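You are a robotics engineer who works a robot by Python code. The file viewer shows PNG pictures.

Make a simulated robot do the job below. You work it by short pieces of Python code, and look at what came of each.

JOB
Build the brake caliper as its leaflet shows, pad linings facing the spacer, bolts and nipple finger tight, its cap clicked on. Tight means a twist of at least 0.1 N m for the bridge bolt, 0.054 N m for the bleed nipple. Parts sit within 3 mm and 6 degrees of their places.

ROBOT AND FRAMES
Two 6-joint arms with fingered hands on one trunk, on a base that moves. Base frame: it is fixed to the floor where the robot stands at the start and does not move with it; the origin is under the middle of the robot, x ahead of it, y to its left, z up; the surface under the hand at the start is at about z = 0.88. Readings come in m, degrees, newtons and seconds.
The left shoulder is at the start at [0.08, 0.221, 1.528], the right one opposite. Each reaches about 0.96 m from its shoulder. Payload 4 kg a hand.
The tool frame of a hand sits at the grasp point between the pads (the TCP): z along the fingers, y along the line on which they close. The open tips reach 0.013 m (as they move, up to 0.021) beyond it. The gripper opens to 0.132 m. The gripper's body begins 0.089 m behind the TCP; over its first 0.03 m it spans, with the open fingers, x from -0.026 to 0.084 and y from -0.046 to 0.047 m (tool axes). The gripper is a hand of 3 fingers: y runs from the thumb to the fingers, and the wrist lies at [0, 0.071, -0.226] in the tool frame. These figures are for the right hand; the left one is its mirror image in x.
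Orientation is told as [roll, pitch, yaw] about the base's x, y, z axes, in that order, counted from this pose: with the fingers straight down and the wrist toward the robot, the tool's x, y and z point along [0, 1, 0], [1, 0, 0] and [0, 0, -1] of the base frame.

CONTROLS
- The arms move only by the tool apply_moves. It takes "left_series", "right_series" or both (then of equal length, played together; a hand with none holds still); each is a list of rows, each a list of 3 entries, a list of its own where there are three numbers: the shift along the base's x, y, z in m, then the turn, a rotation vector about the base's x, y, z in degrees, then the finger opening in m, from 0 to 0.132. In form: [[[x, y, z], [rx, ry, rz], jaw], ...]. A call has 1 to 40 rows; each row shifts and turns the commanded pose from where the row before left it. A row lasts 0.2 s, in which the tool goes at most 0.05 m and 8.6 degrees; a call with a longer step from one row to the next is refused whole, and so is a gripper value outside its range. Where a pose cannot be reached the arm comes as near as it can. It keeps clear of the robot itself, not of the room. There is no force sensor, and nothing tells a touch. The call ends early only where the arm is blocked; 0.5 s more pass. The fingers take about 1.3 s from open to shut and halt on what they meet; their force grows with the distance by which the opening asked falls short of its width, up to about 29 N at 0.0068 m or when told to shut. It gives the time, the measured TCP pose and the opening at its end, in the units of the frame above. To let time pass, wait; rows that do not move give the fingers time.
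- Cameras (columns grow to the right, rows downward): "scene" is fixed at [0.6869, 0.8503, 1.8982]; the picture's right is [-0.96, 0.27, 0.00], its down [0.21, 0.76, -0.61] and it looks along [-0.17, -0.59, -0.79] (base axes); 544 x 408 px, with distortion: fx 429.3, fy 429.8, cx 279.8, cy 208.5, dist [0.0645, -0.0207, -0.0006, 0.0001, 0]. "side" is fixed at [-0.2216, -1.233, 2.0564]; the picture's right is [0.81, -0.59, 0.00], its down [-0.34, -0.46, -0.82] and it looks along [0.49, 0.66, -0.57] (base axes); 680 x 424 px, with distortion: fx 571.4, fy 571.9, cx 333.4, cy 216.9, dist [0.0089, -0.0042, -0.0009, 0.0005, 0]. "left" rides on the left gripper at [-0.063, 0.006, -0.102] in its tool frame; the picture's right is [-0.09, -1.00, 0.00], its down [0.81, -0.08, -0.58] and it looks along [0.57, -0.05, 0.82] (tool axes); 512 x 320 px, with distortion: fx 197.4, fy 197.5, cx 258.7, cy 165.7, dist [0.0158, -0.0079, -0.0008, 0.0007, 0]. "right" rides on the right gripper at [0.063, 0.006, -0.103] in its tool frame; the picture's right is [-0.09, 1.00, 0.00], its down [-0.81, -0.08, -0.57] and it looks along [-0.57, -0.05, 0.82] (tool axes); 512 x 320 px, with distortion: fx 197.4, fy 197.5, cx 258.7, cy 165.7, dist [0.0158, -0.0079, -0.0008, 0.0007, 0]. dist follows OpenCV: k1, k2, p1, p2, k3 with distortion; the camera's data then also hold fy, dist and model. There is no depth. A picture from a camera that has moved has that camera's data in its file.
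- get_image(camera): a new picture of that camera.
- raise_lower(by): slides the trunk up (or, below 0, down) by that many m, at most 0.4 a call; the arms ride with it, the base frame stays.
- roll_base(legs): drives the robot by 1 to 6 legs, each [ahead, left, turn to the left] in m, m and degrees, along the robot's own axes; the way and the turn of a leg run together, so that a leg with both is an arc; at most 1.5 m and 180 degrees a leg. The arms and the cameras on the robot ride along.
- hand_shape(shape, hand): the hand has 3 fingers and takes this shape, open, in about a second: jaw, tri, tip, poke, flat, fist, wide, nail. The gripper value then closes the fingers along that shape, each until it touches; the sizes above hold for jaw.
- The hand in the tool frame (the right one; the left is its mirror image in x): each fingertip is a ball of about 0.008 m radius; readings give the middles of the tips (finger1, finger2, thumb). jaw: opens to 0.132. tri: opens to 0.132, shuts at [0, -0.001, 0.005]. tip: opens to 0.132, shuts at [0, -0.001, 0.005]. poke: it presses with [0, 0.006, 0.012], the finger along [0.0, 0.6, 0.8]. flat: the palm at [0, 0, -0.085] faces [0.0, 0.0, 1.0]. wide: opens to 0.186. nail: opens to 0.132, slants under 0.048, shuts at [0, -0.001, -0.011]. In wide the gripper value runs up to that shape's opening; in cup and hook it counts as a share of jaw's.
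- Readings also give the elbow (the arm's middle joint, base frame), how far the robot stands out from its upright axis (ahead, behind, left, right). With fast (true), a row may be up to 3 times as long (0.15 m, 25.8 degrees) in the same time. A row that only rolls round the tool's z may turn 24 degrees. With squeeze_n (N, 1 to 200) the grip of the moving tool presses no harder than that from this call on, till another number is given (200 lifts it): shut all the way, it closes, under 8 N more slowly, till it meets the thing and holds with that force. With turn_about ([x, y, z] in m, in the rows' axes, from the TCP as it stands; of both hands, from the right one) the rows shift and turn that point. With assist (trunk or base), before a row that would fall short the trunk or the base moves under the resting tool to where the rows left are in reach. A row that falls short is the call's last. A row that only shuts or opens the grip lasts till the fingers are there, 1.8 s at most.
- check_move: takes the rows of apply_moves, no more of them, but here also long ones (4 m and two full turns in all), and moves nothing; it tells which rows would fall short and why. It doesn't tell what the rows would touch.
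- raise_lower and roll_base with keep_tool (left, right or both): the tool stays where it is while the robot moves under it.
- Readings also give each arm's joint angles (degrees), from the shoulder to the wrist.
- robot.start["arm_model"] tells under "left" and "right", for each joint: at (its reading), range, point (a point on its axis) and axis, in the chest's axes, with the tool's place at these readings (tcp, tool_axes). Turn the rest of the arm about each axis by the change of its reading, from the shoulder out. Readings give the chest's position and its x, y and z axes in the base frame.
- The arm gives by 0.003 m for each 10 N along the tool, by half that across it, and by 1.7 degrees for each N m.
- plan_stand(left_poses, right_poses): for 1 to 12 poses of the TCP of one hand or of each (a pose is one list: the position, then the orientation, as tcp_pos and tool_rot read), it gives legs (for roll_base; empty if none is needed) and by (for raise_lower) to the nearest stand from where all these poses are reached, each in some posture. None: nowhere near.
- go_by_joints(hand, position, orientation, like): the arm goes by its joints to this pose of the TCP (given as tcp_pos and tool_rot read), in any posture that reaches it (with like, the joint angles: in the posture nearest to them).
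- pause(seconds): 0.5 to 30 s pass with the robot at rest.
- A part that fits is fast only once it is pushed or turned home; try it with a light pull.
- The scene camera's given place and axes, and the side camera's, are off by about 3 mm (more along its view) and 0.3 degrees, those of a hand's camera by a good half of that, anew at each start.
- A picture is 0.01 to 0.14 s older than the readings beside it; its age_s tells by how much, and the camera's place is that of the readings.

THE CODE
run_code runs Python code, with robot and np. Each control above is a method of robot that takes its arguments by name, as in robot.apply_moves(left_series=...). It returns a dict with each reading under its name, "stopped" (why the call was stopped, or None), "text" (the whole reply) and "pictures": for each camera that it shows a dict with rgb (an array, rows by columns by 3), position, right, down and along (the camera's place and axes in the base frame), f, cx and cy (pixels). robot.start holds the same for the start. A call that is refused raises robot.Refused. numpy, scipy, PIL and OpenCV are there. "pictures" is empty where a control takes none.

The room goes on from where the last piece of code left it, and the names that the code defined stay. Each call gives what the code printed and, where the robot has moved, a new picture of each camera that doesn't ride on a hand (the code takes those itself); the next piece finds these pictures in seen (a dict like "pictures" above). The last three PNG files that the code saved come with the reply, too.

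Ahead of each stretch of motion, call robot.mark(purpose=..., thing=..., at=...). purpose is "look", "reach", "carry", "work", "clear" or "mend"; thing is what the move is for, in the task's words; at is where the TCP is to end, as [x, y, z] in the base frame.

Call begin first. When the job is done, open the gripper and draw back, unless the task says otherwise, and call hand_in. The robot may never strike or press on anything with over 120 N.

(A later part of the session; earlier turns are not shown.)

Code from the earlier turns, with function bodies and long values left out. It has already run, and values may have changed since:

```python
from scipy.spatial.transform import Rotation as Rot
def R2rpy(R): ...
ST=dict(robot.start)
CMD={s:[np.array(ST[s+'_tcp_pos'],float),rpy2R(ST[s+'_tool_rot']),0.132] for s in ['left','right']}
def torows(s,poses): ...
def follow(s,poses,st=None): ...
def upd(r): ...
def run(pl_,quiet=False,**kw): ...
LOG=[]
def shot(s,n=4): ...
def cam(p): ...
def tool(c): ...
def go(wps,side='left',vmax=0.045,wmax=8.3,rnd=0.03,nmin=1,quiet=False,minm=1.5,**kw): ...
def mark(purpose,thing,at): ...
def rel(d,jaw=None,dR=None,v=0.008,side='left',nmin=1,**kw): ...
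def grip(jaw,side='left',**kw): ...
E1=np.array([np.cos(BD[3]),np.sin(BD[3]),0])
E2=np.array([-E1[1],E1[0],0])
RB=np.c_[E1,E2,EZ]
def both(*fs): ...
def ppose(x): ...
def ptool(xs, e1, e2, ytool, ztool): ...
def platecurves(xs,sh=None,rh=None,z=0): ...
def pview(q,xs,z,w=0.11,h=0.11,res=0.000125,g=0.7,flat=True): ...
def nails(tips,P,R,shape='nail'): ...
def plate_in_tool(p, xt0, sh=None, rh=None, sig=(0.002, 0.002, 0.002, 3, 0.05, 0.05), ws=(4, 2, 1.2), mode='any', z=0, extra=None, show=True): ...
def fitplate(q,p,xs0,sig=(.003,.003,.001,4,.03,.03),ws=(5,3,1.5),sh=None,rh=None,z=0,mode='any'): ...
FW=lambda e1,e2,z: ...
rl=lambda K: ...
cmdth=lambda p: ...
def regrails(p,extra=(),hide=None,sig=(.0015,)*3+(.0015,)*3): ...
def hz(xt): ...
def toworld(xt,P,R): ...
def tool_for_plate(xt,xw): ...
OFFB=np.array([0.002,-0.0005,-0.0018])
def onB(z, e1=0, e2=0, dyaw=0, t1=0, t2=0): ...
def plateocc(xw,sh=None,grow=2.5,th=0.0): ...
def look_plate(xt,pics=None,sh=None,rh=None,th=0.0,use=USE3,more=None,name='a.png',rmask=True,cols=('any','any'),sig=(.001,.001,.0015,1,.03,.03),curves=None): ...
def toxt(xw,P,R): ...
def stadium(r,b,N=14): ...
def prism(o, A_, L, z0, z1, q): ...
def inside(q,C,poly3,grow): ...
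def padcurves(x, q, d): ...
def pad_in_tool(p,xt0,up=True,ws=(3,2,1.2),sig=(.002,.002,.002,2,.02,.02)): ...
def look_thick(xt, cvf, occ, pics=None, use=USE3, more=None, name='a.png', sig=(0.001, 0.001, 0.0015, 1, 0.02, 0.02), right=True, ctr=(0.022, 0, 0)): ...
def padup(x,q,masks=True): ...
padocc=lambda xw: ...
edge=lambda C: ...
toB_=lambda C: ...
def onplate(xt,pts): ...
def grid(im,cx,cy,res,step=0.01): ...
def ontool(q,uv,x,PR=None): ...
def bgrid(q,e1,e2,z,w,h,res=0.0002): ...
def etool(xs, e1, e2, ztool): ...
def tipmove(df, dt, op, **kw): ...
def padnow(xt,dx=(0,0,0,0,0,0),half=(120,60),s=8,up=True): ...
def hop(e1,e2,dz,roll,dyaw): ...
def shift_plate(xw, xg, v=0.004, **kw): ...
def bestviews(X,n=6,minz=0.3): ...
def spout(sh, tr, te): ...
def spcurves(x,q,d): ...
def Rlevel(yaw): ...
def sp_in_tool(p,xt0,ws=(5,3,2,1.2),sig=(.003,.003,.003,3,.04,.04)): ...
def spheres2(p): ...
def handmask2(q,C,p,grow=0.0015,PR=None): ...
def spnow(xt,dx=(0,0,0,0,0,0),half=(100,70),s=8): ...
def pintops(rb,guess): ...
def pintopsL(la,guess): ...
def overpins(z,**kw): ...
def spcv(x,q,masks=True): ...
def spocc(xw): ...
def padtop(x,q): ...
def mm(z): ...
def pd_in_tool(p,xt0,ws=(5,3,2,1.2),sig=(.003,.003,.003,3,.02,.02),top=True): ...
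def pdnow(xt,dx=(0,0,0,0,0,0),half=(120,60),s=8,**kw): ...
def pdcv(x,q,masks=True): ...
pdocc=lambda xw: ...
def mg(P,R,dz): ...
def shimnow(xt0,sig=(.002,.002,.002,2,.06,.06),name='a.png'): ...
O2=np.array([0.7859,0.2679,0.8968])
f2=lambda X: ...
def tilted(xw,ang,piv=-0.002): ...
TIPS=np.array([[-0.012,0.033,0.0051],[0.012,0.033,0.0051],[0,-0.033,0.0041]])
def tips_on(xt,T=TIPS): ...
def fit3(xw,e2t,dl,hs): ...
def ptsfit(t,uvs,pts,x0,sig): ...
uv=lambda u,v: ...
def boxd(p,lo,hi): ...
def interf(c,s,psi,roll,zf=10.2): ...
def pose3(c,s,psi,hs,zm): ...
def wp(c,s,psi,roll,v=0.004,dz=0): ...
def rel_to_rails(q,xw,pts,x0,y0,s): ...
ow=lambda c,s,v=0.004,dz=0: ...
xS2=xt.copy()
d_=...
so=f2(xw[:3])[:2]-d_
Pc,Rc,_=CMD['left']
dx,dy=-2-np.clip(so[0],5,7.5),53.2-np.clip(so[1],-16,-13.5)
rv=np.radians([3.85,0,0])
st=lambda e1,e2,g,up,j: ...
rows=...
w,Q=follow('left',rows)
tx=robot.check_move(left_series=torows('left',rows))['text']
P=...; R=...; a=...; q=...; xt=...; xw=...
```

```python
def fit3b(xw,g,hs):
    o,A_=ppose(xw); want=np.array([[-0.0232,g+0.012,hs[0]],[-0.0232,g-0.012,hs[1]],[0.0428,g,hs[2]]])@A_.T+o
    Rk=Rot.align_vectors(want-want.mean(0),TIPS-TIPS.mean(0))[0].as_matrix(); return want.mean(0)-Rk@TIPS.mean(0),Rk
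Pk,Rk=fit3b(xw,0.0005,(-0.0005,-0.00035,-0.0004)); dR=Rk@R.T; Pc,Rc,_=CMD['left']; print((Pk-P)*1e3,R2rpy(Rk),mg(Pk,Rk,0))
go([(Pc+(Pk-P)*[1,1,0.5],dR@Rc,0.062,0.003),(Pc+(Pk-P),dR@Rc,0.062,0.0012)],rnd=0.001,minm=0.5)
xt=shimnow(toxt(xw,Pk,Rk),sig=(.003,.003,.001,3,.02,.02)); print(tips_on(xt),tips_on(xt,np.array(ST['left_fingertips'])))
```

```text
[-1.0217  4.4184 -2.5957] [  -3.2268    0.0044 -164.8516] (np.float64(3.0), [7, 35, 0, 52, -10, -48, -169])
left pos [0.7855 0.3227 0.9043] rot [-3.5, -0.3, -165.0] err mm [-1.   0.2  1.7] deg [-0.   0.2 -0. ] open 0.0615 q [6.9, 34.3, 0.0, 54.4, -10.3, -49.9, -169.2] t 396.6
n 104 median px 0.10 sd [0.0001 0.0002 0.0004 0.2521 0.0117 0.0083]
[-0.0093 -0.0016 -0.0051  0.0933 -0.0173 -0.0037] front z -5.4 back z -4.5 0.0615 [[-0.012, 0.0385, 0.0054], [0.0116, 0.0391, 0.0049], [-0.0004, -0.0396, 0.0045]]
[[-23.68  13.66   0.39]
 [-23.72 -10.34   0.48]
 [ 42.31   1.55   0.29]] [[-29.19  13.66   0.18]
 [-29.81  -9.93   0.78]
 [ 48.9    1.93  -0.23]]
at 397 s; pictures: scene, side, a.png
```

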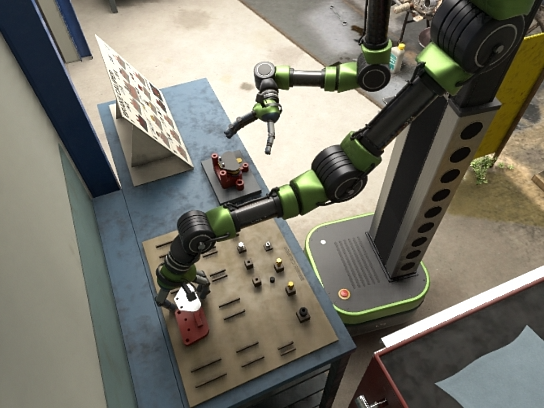

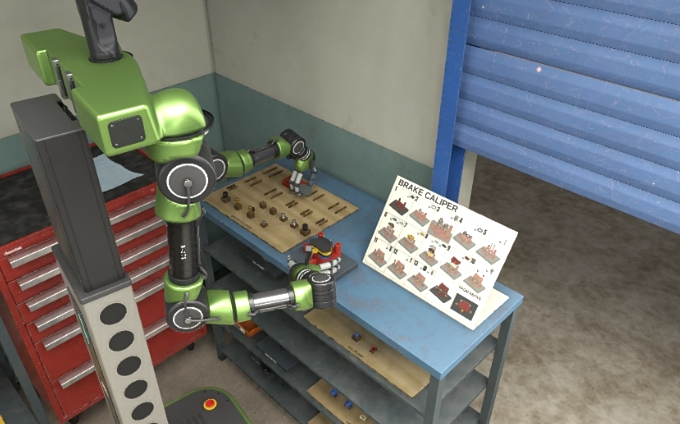

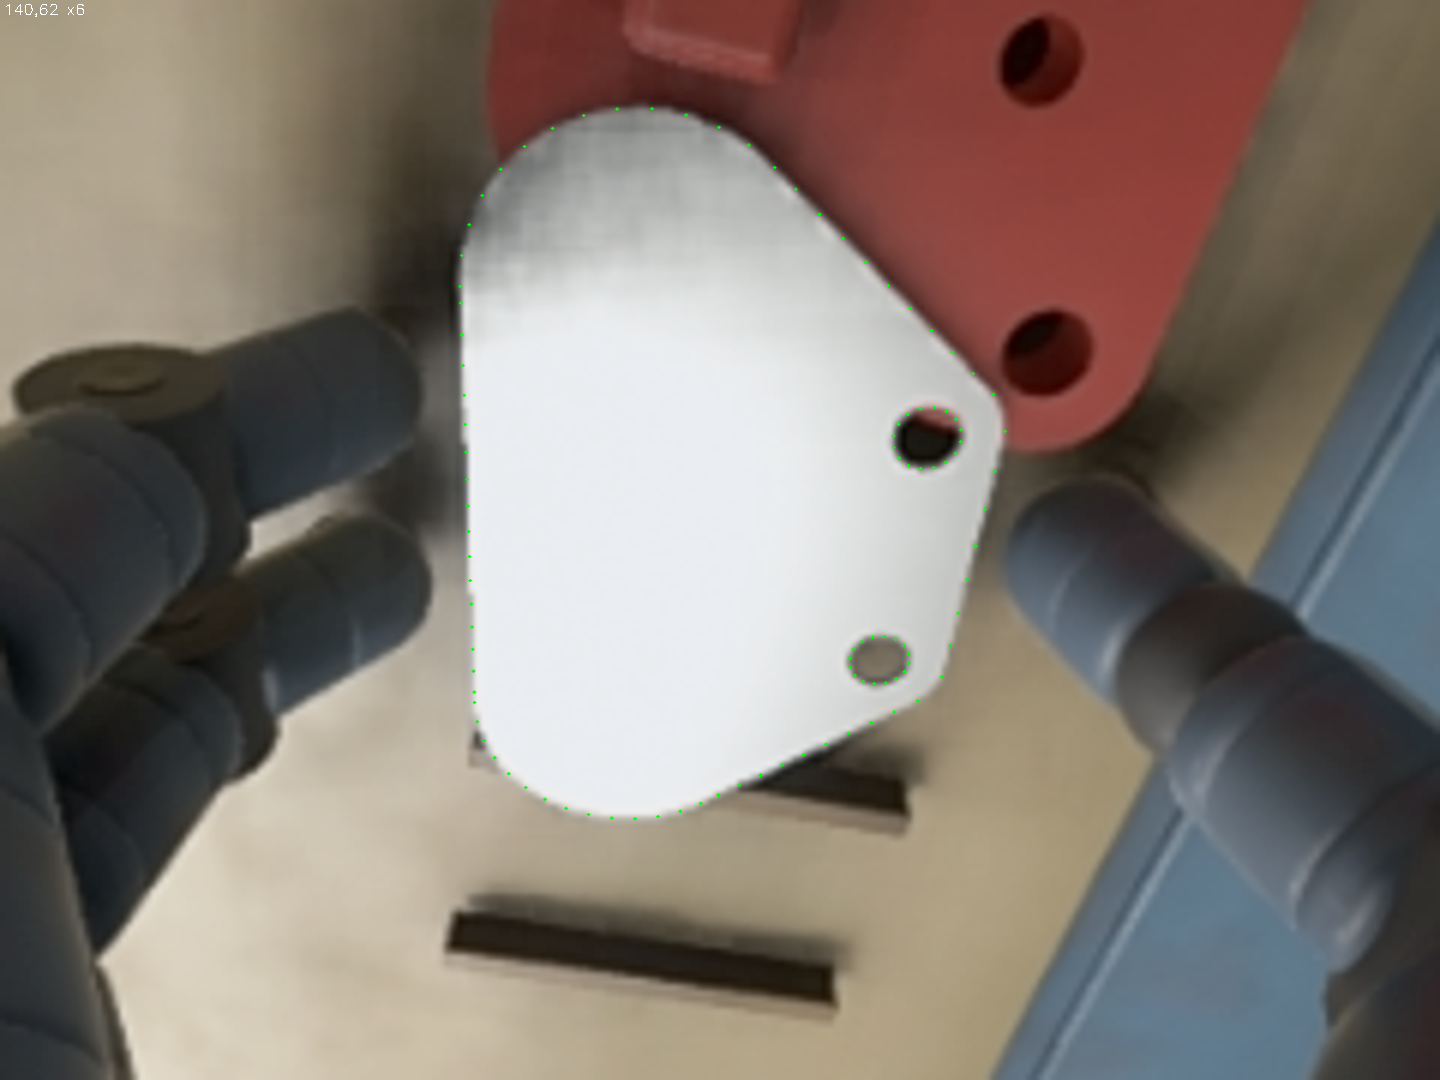

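```python
rel(-0.0008*E2+0.0003*E1+[0,0,-0.001],v=0.0015)
xt=shimnow(xt+[0,0.0008,0.0009,0,0,0],sig=(.003,.003,.001,3,.02,.02)); print(tips_on(xt),tips_on(xt,np.array(ST['left_fingertips'])))
```

```text
left pos [0.7857 0.3226 0.9038] rot [-3.5, -0.3, -165.0] err mm [-1.3  0.9  2.2] deg [-0.   0.2 -0. ] open 0.0615 q [6.9, 34.5, 0.0, 54.0, -10.4, -49.6, -169.0] t 397.1
n 104 median px 0.11 sd [0.0001 0.0002 0.0004 0.2487 0.012  0.0081]
[-0.0099 -0.0008 -0.0042  0.1703 -0.0166 -0.0047] front z -4.5 back z -3.6 0.0615 [[-0.012, 0.0385, 0.0054], [0.0116, 0.0391, 0.0049], [-0.0004, -0.0396, 0.0045]]
[[-23.04  12.88  -0.55]
 [-23.11 -11.12  -0.43]
 [ 42.93   0.68  -0.58]] [[-28.54  12.89  -0.75]
 [-29.21 -10.7   -0.13]
 [ 49.52   1.06  -1.09]]
at 397 s; pictures: scene, side, a.png
```

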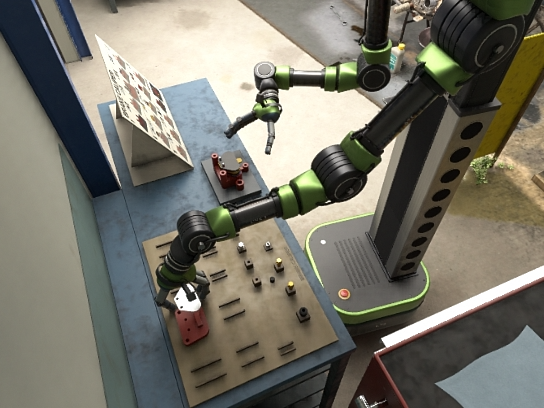

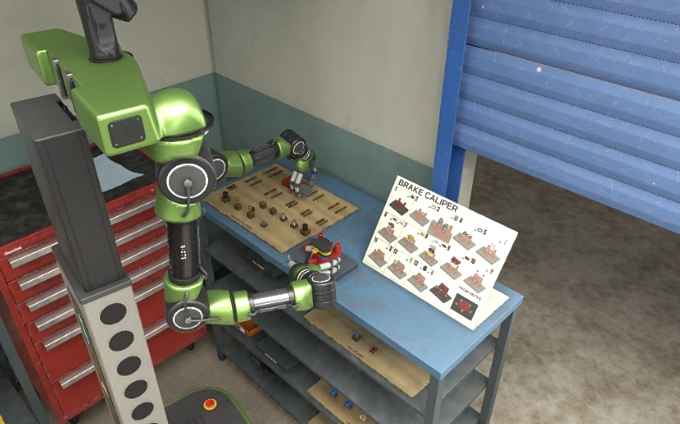

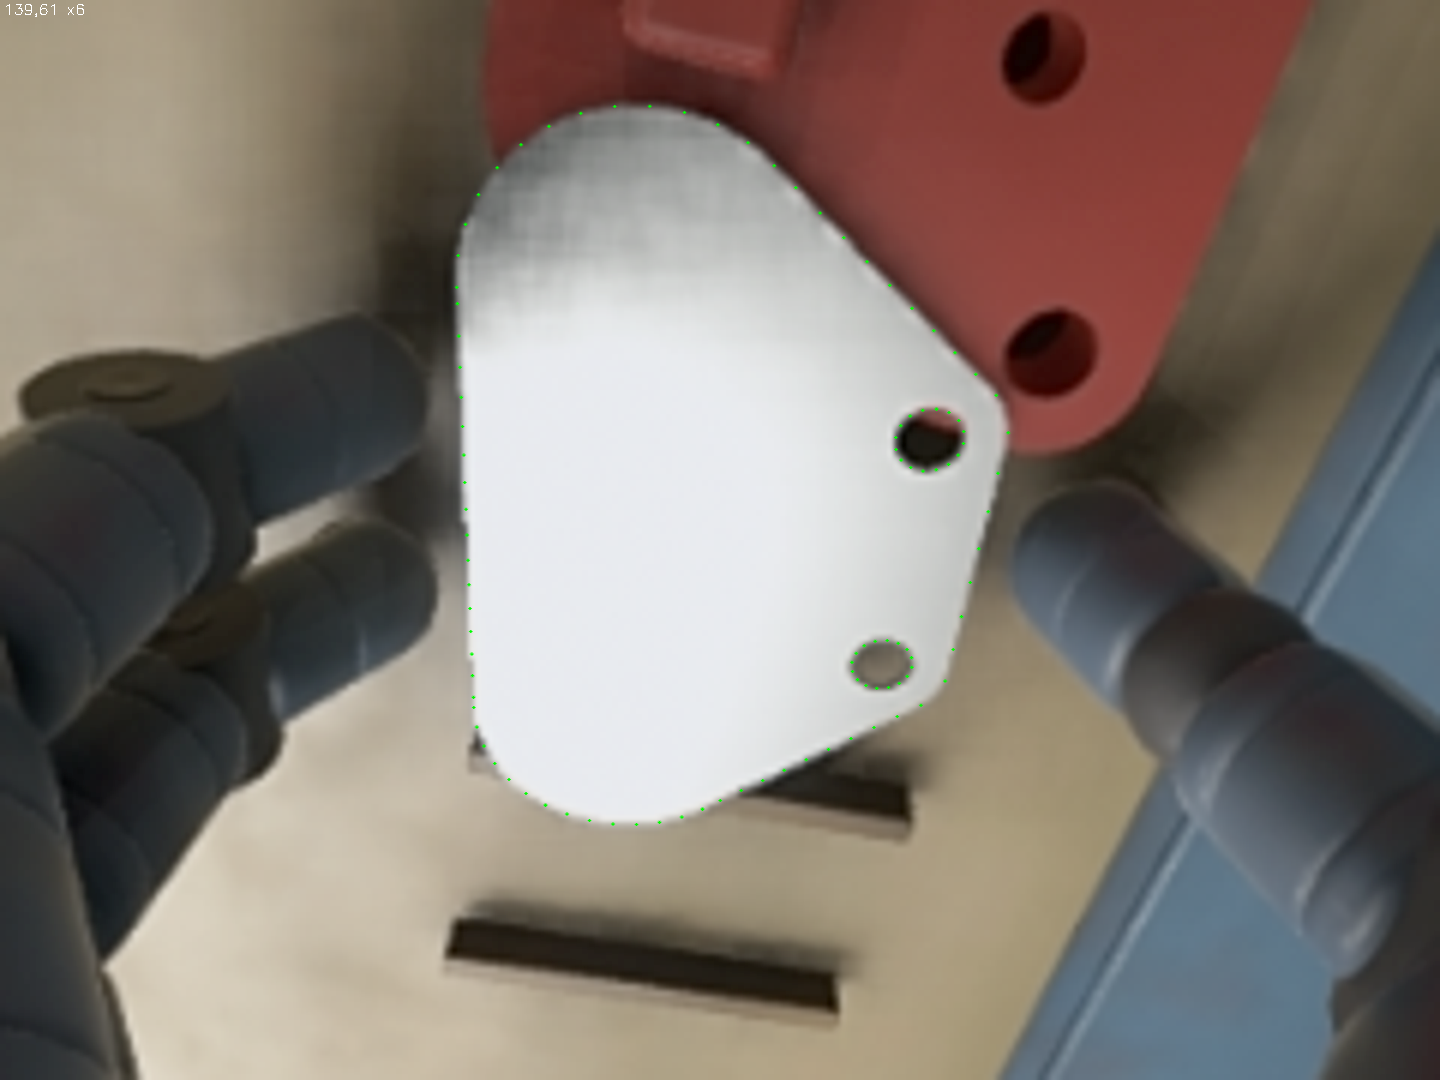

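```python
mark('carry','second shim',ptool(onB(0.032),0.0098,0.0005,0,0.0042)[0])
grip(0.0,squeeze_n=4)
if ST['left_opening']>0.0515: run({'left':[CMD['left'][:]]*2})
xt=shimnow(xt,sig=(.003,.003,.002,3,.03,.03),name='b.png'); h_=tips_on(xt); print(h_,tips_on(xt,np.array(ST['left_fingertips'])))
xS3=xt.copy()
if np.abs(h_[:,2]+0.5).max()<0.8:
    Pc,Rc,_=CMD['left']; Rl=Rot.from_rotvec([-3.4,0,0],degrees=True).as_matrix()@Rc
    go([(Pc+[0,0,0.010],Rc,0.0,0.003),(Pc+RB@[0,-0.055,0.009],Rl,0.0,0.015)],rnd=0.003)
    xt=shimnow(xt,sig=(.003,.003,.003,3,.05,.05)); print(tips_on(xt),xt-xS3)
```

```text
opening 0.049 [[-0.0122, 0.0329, 0.0062], [0.0122, 0.0329, 0.0046], [-0.0004, -0.0338, 0.0031]] [0.7856, 0.3224, 0.9039] t 398.0
n 92 median px 0.12 sd [0.0001 0.0002 0.0004 0.2619 0.0127 0.0093]
[-0.0096 -0.0006 -0.0044  0.2144 -0.0152 -0.0045] front z -4.7 back z -3.9 0.049 [[-0.0122, 0.0329, 0.0062], [0.0122, 0.0329, 0.0046], [-0.0004, -0.0338, 0.0031]]
[[-23.41  12.72  -0.36]
 [-23.5  -11.28  -0.25]
 [ 42.56   0.47  -0.31]] [[-23.32  12.91  -1.47]
 [-23.39 -11.48   0.24]
 [ 43.37   0.87   0.68]]
left pos [0.7946 0.2676 0.9116] rot [0.0, -1.0, -164.9] err mm [-0.4  0.3  1. ] deg [-0.2 -0.   0.1] open 0.0493 q [2.9, 35.1, 0.0, 54.6, -9.7, -51.6, -164.3] t 400.3
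n 91 median px 0.11 sd [0.0001 0.0002 0.0005 0.2741 0.0133 0.0098]
[-0.0101 -0.0005 -0.0039 -0.2513 -0.0256  0.0015] front z -4.3 back z -3.0 0.0493 [[-0.0119, 0.0323, 0.0054], [0.0122, 0.0329, 0.0046], [-0.0003, -0.0326, 0.0035]]
[[-22.96  12.42  -0.61]
 [-22.85 -11.58  -0.64]
 [ 43.1    0.71  -1.32]] [-0.0006  0.0001  0.0006 -0.4657 -0.0104  0.006 ]
at 400 s; pictures: scene, side, b.png, a.png
```

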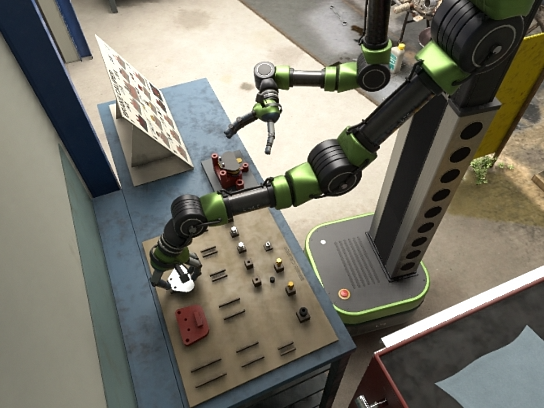

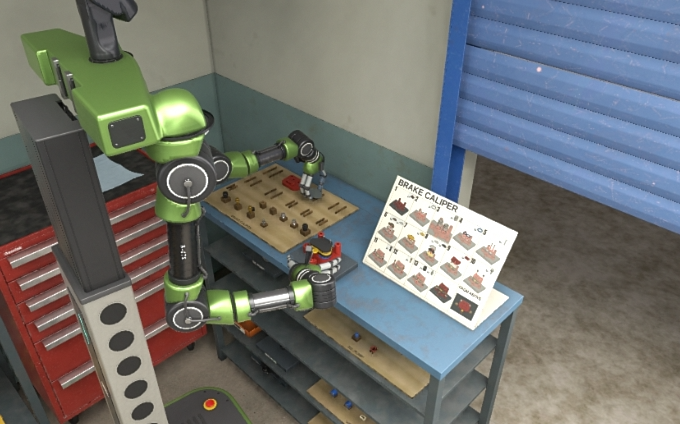

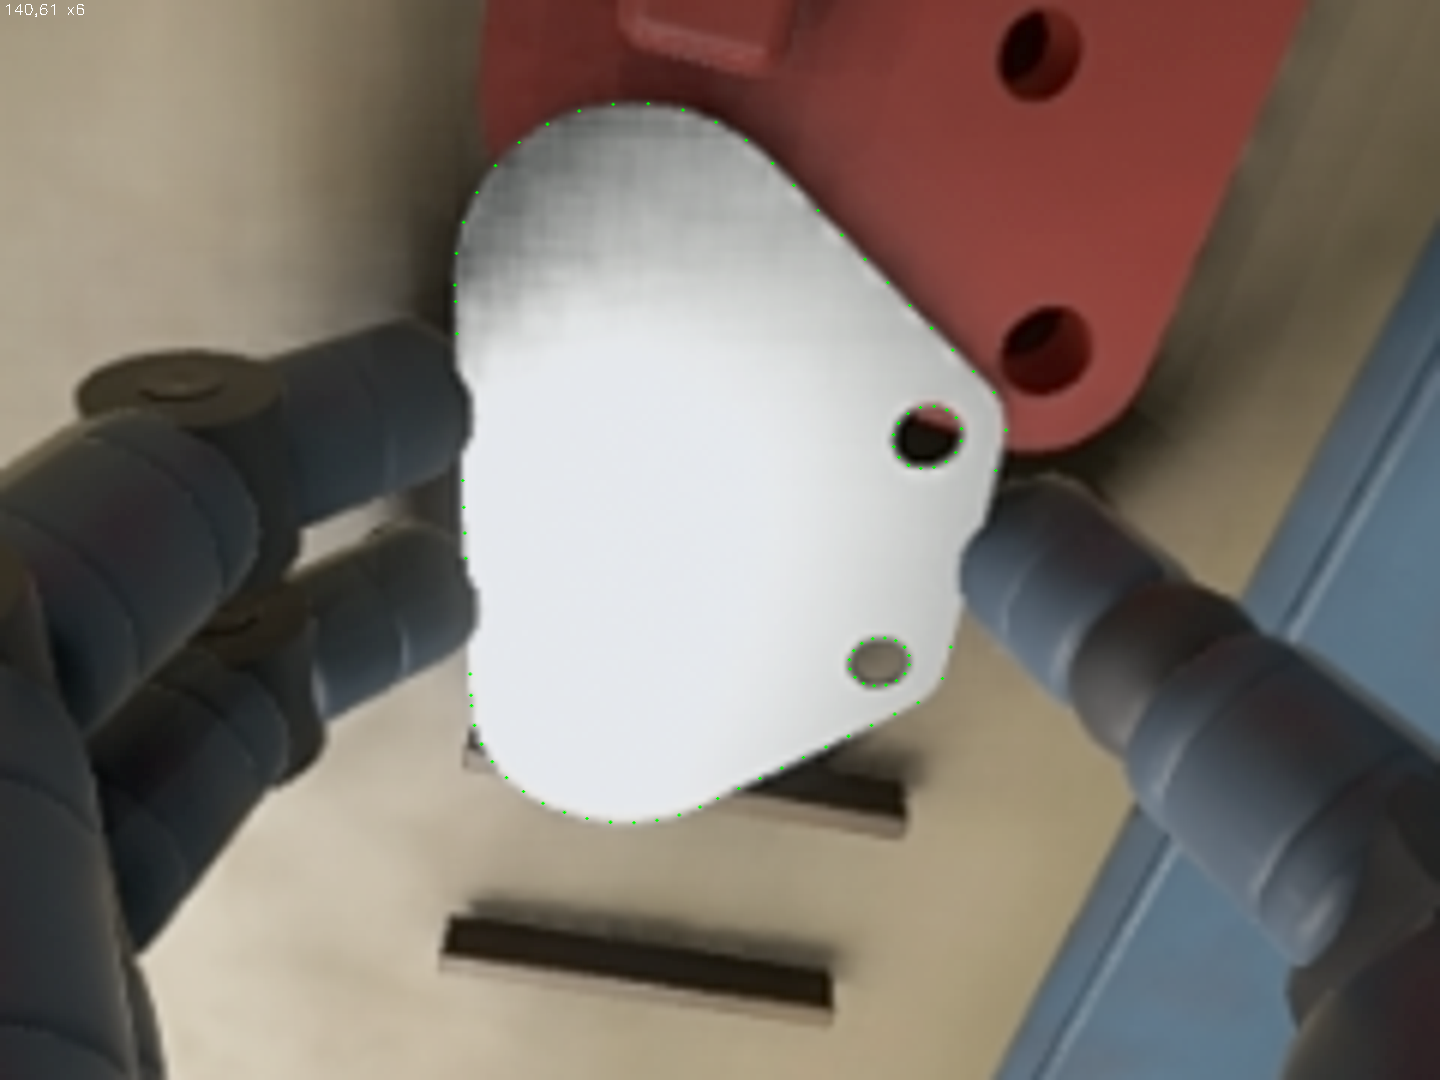

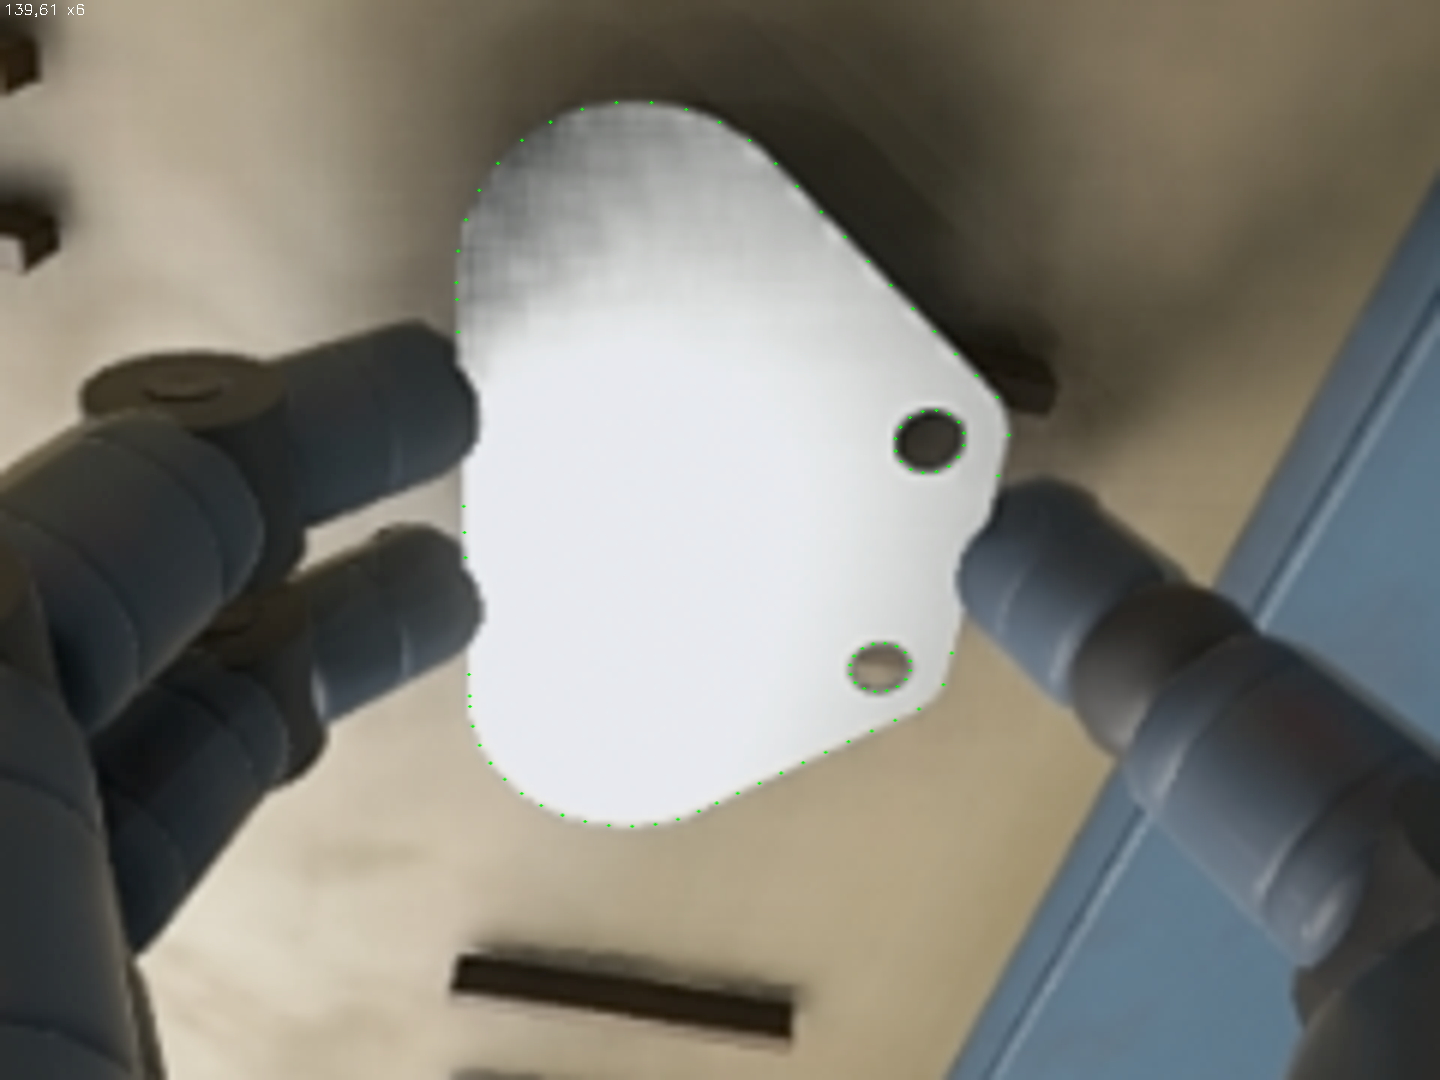

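```python
xS4=xt.copy(); r=robot.pause(seconds=1.5); upd(r)
xt=shimnow(xt,sig=(.003,.003,.003,3,.05,.05)); print(tips_on(xt),xt-xS4)
```

```text
n 90 median px 0.11 sd [0.0001 0.0002 0.0005 0.2755 0.0129 0.0096]
[-0.0101 -0.0005 -0.0039 -0.2307 -0.0261  0.0018] front z -4.4 back z -3.0 0.0493 [[-0.0119, 0.0323, 0.0054], [0.0122, 0.0329, 0.0046], [-0.0003, -0.0326, 0.0035]]
[[-22.96  12.44  -0.57]
 [-22.86 -11.56  -0.62]
 [ 43.1    0.7   -1.31]] [ 0.     -0.     -0.      0.0206 -0.0004  0.0003]
at 402 s; pictures: scene, side, a.png
```

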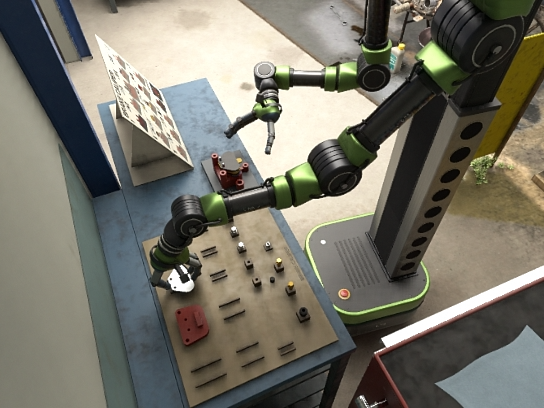

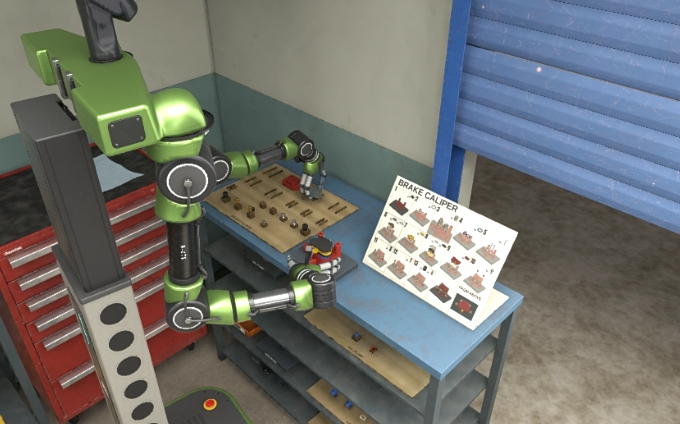

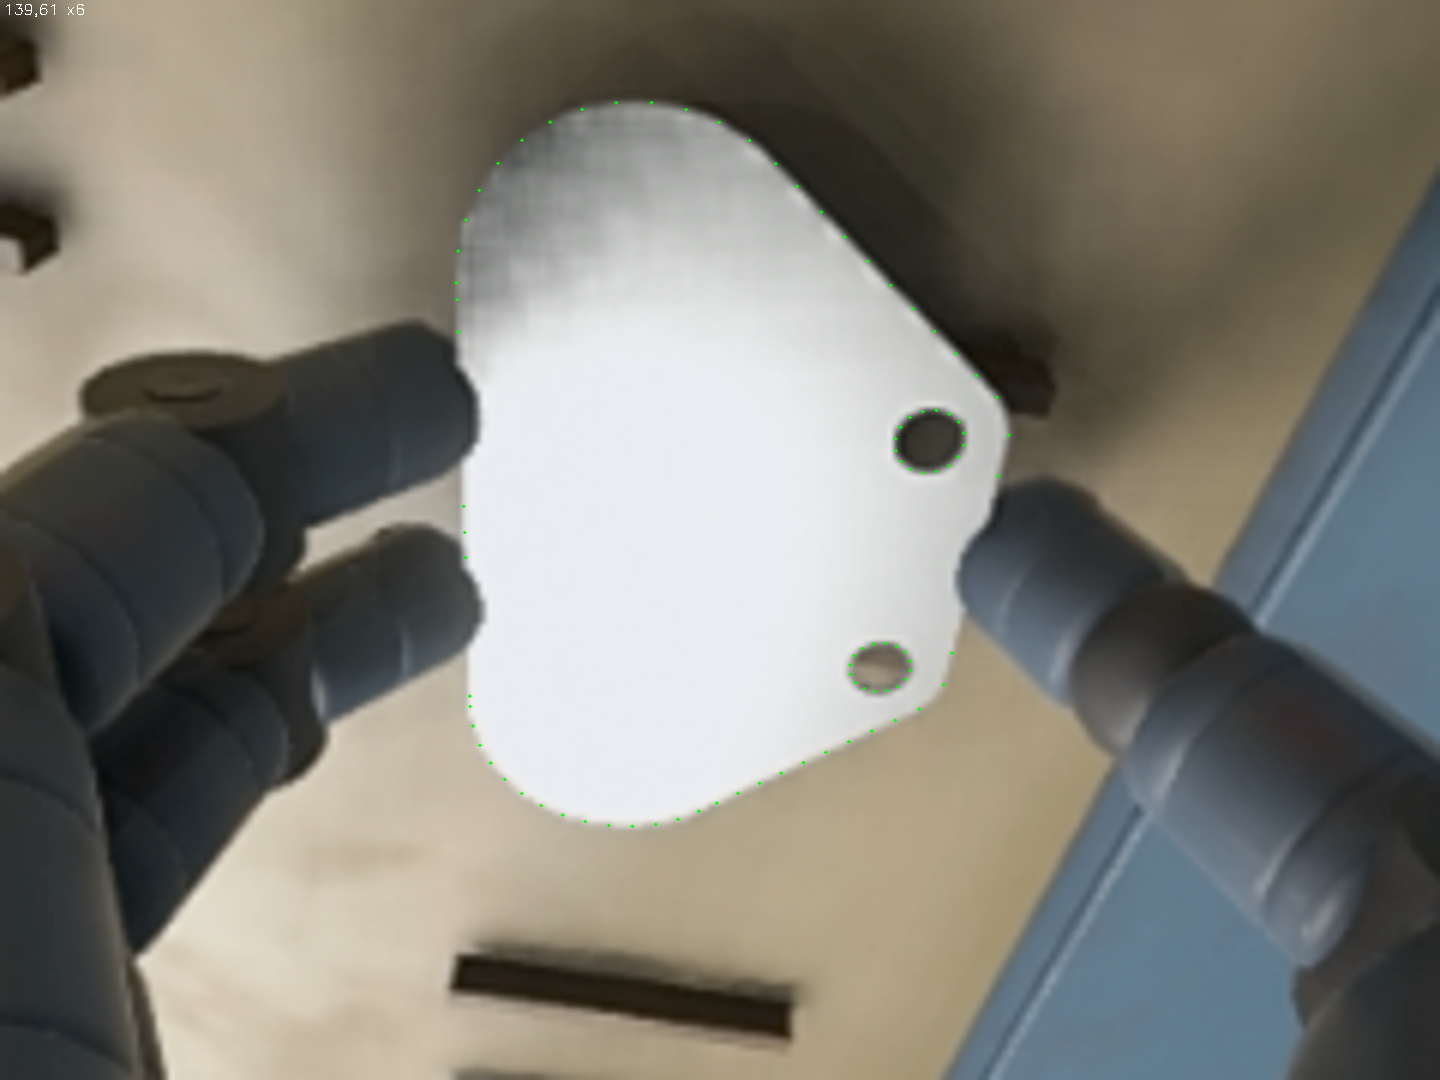

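```python
Pg,Rg=tool_for_plate(xt,overpins(0.050)); print(Pg,R2rpy(Rg),mg(Pg,Rg,0))
Pc,Rc,_=CMD['left']
Pm_=np.array([0.738,0.125,0.921])
go([(Pc+[-0.008,-0.03,0.005],Rc,0.0,0.025),(Pm_,Rg,0.0,0.03)],rnd=0.02)
xt=shimnow(xt,sig=(.003,.003,.003,3,.05,.05)); print(tips_on(xt),xt-xS4)
```

```text
[ 0.5979 -0.0621  0.9832] [  -0.1045   -1.493  -171.1761] (np.float64(32.4), [-36, 19, 0, 92, -26, -83, -138])
left pos [0.7386 0.1259 0.9229] rot [0.3, -1.7, -171.1] err mm [0.6 0.9 1.9] deg [-0.4  0.1  0.1] open 0.0495 q [-11.1, 26.0, 0.0, 71.6, -13.7, -61.5, -157.2] t 403.9
n 90 median px 0.16 sd [0.0001 0.0002 0.0005 0.2874 0.0137 0.0103]
[-0.0101 -0.0006 -0.0038 -0.2483 -0.0325  0.0012] front z -4.4 back z -2.6 0.0495 [[-0.0119, 0.0323, 0.0054], [0.0122, 0.0329, 0.0046], [-0.0003, -0.0326, 0.0035]]
[[-22.94  12.46  -0.52]
 [-22.83 -11.54  -0.55]
 [ 43.11   0.75  -1.68]] [-0.     -0.      0.0001  0.003  -0.0069 -0.0003]
at 404 s; pictures: scene, side, a.png
```

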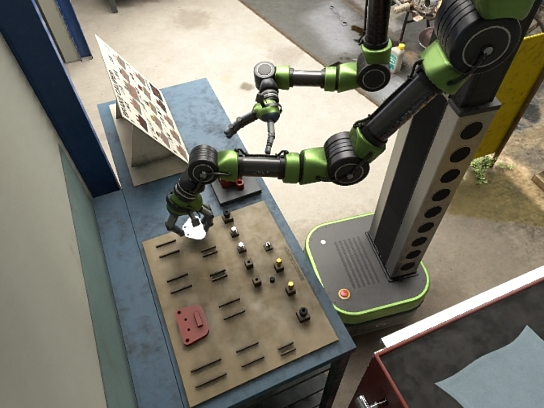

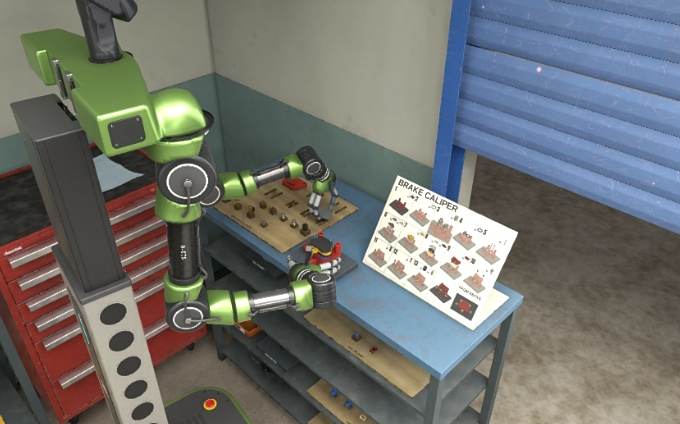

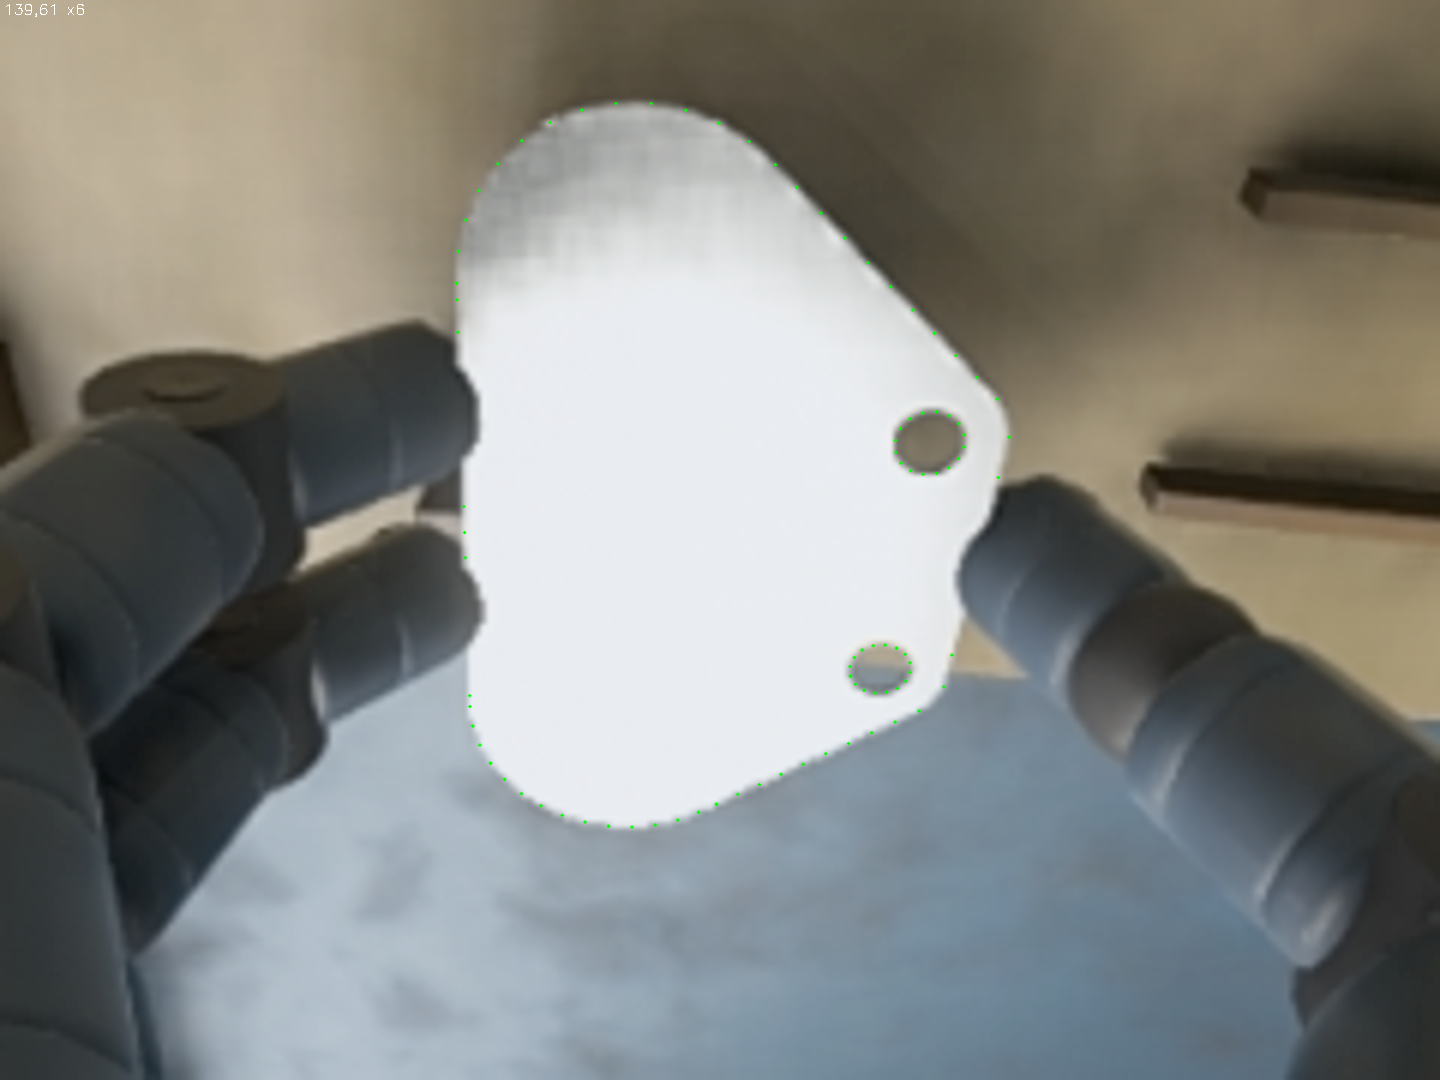

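```python
Pg,Rg=tool_for_plate(xt,overpins(0.0485)); Pg=Pg+OFFB; Pc,Rc,_=CMD['left']
go([(np.array([0.69,0.05,0.975]),Rg,0.0,0.04),(Pg+[0.012,0.016,0.012],Rg,0.0,0.035),(Pg,Rg,0.0,0.012)],rnd=0.02)
xt=shimnow(xt,sig=(.003,.003,.003,3,.05,.05),name='b.png'); print(tips_on(xt),xt-xS4)
xw,P,R,la,rb=look_plate(xt)
```

```text
left pos [ 0.5985 -0.0626  0.9801] rot [0.2, -2.0, -171.1] err mm [-1.5 -0.1  0.3] deg [-0.3  0.1  0.1] open 0.0495 q [-36.4, 19.1, 0.0, 91.7, -26.1, -82.7, -137.8] t 406.8
n 88 median px 0.10 sd [0.0001 0.0002 0.0005 0.2761 0.0128 0.0101]
[-0.0101 -0.0006 -0.0037 -0.2573 -0.0461  0.004 ] front z -4.5 back z -2.0 0.0495 [[-0.0119, 0.0323, 0.0054], [0.0122, 0.0329, 0.0046], [-0.0003, -0.0326, 0.0035]]
[[-22.97  12.51  -0.33]
 [-22.86 -11.49  -0.43]
 [ 43.06   0.81  -2.42]] [-0.     -0.0001  0.0002 -0.006  -0.0205  0.0026]
n 138 median px 0.18 sd [0.0001 0.0001 0.0003 0.2635 0.0108 0.0066]
holes [array([28.8325, 13.1219, 46.7716]), array([ 28.9568, -14.8777,  46.8211])] yaw 0.26 tilt [-0.0181  0.0017  0.9998] pred [28.9477 -1.0085 46.3918]
at 407 s; pictures: scene, side, b.png, a.png
```

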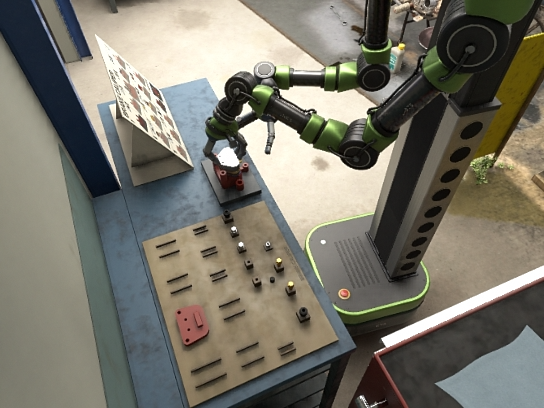

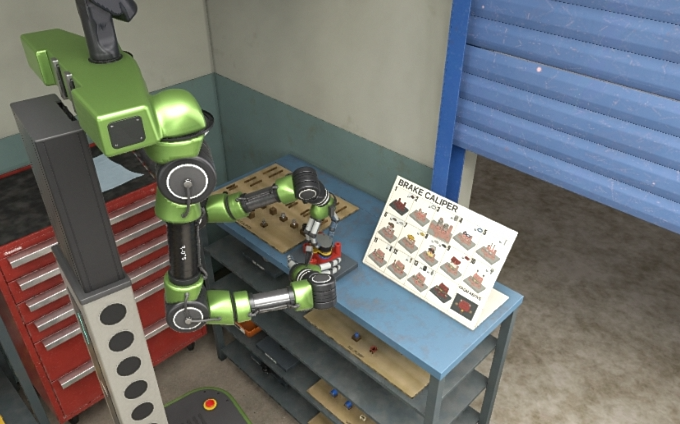

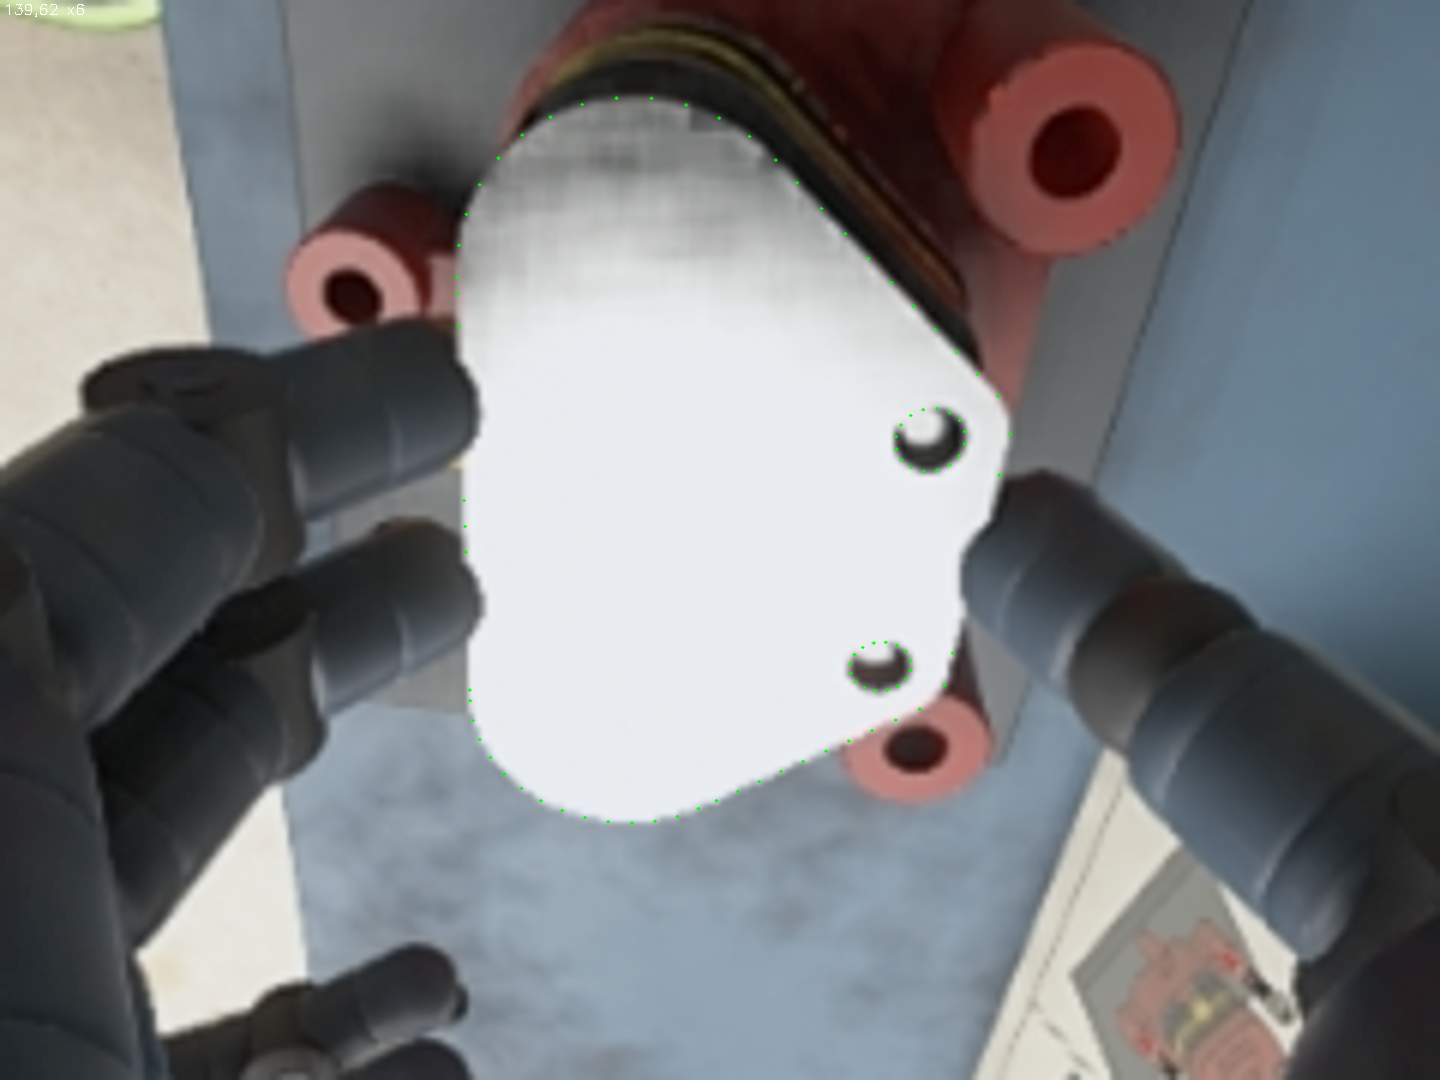

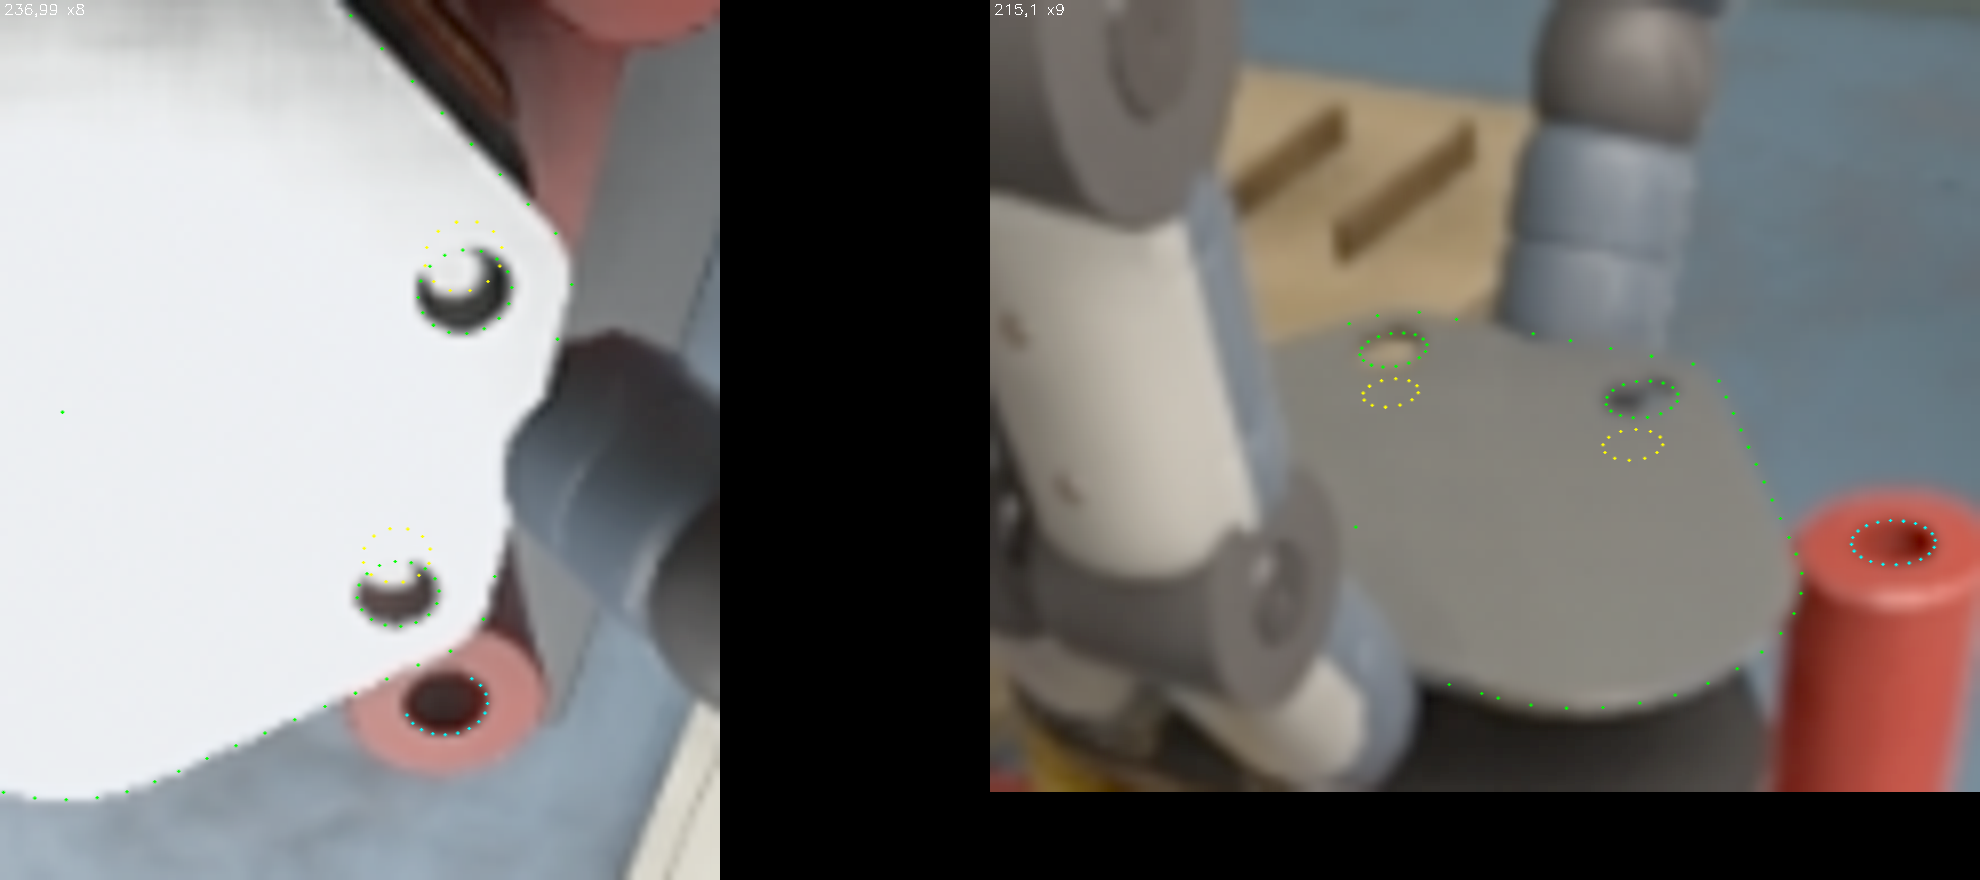

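```python
xS5=xt.copy()
rel(RB@np.array([-0.0002,0.0002,-0.0072]),v=0.003)
xt=shimnow(xt,sig=(.003,.003,.003,3,.05,.05),name='b.png'); print(tips_on(xt),xt-xS5)
xw,P,R,la,rb=look_plate(xt)
```

```text
left pos [ 0.6002 -0.0618  0.9745] rot [0.2, -2.0, -171.1] err mm [0.4 0.6 1.9] deg [-0.3  0.1  0.1] open 0.0343 q [-36.1, 18.9, 0.0, 91.2, -25.9, -81.9, -137.7] t 408.2
n 38 median px 0.22 sd [0.0002 0.0004 0.0012 0.6369 0.0241 0.0257]
[-0.0103  0.0024 -0.0016 -3.8399 -0.0707  0.0045] front z -2.8 back z 1.0 0.0343 [[-0.0112, 0.0284, 0.0059], [0.0115, 0.028, 0.006], [0.0003, -0.0246, 0.0041]]
[[-23.52   8.06  -1.83]
 [-21.92 -15.89  -1.94]
 [ 43.04   0.5   -5.55]] [-0.0001  0.003   0.0021 -3.5826 -0.0246  0.0005]
n 52 median px 0.31 sd [0.0002 0.0003 0.0006 0.6178 0.0243 0.014 ]
holes [array([29.9487, 16.095 , 43.5814]), array([ 28.735 , -11.8436,  44.9805])] yaw -2.23 tilt [-0.0881  0.0536  0.9947] pred [30.271   1.8913 44.6059]
at 411 s; pictures: scene, side, b.png, a.png
```

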